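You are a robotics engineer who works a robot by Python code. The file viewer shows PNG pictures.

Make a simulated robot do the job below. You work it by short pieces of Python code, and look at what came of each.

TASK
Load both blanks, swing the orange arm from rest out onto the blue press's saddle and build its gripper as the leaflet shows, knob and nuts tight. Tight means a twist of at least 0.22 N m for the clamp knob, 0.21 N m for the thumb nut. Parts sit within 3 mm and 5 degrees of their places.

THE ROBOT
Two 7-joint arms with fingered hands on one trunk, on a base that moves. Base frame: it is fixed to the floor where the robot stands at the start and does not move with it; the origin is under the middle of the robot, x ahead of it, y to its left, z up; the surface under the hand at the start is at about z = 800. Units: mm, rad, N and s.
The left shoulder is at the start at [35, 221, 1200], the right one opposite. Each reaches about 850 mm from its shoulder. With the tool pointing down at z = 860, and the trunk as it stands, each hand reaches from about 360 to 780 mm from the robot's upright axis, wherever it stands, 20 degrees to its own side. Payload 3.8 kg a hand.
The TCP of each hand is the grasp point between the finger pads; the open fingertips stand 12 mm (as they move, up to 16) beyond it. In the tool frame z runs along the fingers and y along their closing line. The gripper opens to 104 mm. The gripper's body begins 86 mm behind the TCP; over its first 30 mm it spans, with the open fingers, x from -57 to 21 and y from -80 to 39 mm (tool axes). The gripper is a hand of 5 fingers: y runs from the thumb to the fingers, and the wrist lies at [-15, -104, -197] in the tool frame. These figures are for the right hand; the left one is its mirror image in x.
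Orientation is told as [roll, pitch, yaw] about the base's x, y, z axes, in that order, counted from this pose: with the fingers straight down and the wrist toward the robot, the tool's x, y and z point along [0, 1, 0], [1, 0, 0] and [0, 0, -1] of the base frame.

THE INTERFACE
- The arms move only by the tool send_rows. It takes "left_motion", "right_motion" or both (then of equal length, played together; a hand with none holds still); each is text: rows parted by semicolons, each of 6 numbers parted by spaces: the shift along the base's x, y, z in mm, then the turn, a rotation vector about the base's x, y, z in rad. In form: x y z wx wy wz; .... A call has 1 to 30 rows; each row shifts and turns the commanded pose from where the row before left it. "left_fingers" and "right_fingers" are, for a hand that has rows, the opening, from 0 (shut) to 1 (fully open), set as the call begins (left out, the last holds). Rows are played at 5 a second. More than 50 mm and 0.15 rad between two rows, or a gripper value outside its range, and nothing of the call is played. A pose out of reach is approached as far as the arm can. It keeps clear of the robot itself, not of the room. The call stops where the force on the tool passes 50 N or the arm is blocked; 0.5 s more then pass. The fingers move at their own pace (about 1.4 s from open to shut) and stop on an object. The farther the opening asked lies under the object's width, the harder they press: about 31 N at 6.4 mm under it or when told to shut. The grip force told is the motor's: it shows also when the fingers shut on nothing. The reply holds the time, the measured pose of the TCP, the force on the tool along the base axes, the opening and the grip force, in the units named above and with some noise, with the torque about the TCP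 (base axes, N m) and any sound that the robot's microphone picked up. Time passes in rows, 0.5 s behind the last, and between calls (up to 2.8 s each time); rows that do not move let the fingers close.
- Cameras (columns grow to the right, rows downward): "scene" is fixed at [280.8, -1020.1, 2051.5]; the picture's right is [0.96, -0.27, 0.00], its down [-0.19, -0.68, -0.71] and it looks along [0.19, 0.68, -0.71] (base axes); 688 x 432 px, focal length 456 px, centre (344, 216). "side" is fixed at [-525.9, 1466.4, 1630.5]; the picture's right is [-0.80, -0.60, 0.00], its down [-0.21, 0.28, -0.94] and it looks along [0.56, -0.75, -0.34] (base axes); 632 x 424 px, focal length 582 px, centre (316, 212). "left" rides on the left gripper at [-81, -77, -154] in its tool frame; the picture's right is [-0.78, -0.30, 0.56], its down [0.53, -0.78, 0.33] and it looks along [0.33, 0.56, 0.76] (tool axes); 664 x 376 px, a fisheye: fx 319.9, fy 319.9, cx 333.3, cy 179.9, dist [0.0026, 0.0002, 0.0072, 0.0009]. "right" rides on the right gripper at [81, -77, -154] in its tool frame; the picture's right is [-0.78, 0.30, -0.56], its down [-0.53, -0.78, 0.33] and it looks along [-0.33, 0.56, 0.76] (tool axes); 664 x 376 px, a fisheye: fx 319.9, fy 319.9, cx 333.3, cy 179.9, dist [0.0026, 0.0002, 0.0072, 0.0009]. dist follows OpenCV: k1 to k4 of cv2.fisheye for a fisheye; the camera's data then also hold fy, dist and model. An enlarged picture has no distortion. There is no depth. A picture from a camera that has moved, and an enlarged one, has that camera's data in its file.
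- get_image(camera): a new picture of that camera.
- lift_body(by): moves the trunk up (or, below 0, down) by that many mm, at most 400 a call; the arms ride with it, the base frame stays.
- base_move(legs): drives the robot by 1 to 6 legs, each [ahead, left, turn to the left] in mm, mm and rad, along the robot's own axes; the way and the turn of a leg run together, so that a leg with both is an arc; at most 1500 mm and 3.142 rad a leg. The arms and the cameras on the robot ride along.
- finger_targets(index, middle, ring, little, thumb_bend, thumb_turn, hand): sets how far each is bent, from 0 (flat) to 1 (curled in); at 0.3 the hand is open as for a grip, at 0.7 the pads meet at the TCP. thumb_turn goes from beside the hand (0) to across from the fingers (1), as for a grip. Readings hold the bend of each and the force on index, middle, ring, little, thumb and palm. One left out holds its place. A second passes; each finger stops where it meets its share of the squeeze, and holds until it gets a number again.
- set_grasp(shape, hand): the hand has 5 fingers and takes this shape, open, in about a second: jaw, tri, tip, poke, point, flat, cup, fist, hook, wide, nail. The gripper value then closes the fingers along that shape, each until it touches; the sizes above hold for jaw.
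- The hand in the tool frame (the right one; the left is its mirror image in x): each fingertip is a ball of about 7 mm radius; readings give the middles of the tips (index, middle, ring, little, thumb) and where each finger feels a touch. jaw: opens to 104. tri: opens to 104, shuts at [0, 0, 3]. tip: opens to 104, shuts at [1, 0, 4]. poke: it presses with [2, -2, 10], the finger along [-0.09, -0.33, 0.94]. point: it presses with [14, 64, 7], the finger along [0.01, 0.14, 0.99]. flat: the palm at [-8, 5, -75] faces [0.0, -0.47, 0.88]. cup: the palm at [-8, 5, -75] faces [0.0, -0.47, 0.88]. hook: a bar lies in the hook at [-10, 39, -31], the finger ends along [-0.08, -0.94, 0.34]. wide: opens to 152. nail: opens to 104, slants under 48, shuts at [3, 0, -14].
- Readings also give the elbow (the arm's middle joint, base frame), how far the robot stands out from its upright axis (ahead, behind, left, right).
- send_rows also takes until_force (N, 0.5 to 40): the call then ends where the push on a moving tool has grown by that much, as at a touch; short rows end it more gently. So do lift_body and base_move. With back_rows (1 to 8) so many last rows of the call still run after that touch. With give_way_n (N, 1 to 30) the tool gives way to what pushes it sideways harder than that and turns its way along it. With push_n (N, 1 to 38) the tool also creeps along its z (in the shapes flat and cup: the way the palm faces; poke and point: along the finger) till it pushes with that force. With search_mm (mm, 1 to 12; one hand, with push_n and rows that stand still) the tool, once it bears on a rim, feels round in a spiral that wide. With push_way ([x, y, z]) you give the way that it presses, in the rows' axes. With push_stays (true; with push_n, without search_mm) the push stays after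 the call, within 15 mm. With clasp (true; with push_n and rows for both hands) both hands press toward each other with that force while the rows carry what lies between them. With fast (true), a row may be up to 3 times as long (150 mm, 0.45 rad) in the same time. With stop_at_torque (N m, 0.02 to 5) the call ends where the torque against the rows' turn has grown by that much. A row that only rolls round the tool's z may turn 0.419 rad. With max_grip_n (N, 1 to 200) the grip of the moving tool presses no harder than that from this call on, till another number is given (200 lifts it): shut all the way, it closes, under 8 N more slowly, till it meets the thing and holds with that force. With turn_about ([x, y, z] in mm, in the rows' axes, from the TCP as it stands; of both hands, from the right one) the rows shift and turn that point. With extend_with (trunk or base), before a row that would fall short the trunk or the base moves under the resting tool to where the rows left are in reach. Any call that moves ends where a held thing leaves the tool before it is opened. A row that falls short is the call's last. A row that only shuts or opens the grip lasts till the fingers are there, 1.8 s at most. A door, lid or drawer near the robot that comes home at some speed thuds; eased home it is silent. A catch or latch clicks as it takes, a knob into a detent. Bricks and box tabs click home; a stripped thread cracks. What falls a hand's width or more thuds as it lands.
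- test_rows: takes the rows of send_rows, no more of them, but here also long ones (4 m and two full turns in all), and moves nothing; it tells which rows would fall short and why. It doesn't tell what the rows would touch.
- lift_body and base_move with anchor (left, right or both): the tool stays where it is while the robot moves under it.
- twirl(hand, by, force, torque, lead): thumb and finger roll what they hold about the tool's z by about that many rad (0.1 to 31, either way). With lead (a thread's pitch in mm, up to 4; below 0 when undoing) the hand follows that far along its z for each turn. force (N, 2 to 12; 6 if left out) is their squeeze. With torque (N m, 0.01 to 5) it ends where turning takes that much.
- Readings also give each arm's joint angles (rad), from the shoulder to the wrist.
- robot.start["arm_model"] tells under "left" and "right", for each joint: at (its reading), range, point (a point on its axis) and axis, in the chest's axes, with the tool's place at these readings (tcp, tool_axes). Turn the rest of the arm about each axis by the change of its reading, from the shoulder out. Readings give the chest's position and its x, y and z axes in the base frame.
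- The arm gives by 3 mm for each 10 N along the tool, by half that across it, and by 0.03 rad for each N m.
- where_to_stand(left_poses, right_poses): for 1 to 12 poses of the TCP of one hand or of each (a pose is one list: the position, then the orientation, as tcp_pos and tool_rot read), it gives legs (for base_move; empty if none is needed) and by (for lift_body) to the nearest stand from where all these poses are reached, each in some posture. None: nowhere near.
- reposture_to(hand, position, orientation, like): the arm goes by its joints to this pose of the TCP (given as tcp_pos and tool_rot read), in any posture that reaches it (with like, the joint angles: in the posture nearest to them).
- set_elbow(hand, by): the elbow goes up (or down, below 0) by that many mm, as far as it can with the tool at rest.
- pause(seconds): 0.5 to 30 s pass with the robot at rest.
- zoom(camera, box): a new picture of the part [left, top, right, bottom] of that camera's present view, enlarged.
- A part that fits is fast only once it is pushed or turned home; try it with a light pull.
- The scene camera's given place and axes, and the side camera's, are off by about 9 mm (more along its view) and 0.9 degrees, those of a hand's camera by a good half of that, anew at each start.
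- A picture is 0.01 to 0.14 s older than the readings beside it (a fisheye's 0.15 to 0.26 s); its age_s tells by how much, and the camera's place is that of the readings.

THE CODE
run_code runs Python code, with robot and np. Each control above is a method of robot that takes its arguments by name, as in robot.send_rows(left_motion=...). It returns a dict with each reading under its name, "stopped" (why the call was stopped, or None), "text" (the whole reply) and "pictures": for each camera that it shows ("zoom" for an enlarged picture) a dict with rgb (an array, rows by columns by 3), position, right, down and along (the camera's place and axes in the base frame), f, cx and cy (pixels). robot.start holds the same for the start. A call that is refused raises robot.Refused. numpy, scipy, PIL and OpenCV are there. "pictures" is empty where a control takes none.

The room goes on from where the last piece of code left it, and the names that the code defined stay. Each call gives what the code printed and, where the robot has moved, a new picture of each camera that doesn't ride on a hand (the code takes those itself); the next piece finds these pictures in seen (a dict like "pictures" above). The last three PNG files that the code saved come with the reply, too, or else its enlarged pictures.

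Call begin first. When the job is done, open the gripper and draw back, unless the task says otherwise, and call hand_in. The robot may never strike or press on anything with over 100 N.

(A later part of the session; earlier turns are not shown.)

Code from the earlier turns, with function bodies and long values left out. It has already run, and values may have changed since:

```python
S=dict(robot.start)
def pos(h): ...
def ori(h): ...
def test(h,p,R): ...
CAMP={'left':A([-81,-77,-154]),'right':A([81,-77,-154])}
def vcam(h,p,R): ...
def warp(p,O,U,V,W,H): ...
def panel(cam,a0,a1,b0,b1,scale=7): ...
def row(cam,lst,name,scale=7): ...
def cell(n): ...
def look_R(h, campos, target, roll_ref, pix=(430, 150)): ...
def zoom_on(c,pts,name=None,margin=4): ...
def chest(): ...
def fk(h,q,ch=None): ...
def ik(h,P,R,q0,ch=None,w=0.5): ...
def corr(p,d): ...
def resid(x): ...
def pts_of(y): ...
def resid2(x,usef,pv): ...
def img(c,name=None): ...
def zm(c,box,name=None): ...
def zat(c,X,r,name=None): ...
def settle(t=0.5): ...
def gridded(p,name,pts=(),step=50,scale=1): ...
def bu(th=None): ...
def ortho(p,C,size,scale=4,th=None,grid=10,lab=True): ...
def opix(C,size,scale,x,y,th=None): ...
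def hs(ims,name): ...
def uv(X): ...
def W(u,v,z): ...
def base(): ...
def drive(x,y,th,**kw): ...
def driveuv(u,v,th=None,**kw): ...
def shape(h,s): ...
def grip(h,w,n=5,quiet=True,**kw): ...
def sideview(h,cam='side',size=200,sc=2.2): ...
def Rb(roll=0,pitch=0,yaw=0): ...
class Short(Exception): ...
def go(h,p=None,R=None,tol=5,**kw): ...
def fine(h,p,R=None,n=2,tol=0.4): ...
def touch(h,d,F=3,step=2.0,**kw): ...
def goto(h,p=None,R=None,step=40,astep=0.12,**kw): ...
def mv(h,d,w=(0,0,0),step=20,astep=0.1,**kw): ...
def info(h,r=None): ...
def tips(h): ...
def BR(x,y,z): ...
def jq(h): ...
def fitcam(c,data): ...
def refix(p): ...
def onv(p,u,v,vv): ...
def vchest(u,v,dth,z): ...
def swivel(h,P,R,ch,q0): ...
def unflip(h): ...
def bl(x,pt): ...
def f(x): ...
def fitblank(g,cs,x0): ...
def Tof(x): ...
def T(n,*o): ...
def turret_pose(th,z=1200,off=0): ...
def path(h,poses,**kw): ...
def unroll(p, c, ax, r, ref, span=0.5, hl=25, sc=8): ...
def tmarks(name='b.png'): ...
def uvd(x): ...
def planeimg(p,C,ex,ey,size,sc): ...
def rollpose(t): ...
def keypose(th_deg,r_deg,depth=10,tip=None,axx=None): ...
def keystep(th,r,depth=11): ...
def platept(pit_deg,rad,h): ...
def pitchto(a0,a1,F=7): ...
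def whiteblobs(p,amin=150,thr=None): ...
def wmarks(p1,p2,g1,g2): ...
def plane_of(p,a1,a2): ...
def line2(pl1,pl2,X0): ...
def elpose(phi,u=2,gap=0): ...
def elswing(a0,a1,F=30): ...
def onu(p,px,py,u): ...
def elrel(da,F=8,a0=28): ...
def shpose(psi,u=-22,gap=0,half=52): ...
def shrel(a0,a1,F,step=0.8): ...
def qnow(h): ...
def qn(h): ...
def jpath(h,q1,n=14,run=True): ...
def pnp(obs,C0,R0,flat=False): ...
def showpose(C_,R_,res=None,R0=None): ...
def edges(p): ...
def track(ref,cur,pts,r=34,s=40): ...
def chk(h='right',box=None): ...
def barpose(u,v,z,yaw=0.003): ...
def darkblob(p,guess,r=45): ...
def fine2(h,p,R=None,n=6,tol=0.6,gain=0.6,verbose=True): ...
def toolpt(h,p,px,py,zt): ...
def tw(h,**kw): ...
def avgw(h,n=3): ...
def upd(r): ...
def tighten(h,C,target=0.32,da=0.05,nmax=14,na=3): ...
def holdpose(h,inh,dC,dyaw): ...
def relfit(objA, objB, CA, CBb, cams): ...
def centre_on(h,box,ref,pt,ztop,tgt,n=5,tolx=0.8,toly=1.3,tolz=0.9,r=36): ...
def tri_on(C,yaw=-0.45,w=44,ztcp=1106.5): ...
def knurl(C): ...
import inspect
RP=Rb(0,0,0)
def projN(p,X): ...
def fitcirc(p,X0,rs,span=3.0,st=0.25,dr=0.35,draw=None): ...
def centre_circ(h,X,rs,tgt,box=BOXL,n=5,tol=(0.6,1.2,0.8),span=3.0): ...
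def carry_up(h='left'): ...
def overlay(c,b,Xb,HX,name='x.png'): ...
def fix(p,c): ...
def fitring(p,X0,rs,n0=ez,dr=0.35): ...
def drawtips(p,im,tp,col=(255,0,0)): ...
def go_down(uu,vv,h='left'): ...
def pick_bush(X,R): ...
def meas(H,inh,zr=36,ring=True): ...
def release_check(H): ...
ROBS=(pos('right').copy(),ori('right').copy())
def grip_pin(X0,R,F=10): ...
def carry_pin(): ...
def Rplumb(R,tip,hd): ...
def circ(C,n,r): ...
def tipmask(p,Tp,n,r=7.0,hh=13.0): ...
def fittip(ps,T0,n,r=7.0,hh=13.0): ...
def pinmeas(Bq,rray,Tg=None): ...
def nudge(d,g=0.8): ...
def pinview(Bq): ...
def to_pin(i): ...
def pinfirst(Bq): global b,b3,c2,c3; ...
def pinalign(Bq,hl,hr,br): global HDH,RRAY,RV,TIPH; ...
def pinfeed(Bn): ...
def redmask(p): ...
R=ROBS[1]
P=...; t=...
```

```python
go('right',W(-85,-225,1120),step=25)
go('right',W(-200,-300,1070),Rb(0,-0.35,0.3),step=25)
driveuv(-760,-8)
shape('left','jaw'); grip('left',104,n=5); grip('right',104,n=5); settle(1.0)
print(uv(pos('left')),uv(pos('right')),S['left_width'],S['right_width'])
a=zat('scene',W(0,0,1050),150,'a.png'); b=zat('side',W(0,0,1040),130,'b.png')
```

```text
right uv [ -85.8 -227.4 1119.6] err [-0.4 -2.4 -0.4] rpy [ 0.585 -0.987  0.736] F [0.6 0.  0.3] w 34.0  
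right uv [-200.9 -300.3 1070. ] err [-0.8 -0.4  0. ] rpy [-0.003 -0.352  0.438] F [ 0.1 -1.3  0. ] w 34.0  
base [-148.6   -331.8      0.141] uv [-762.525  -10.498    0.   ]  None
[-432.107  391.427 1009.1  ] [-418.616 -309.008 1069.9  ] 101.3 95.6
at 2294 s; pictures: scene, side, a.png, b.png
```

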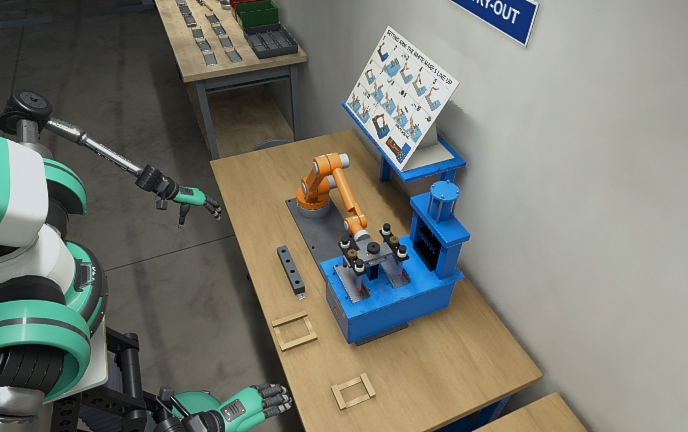

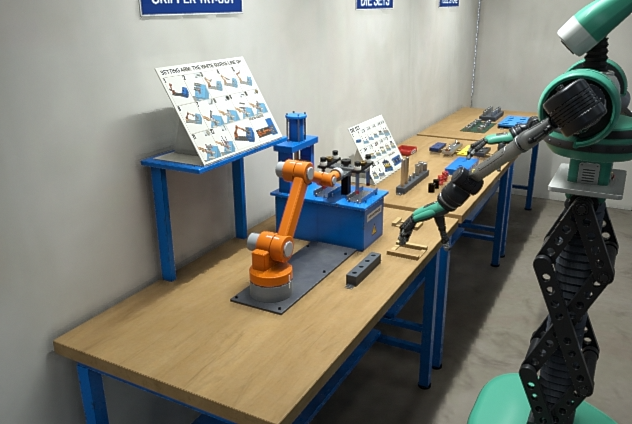

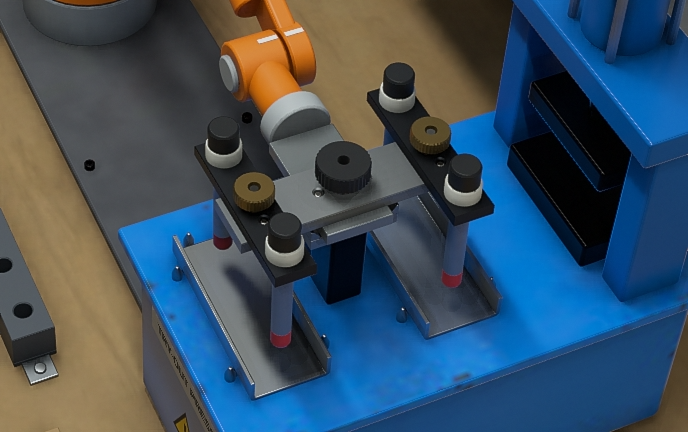

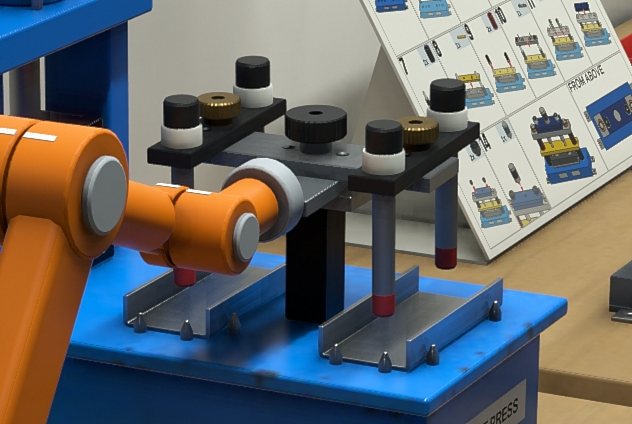

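Request:
hand_in()

```text
Handed in.
```

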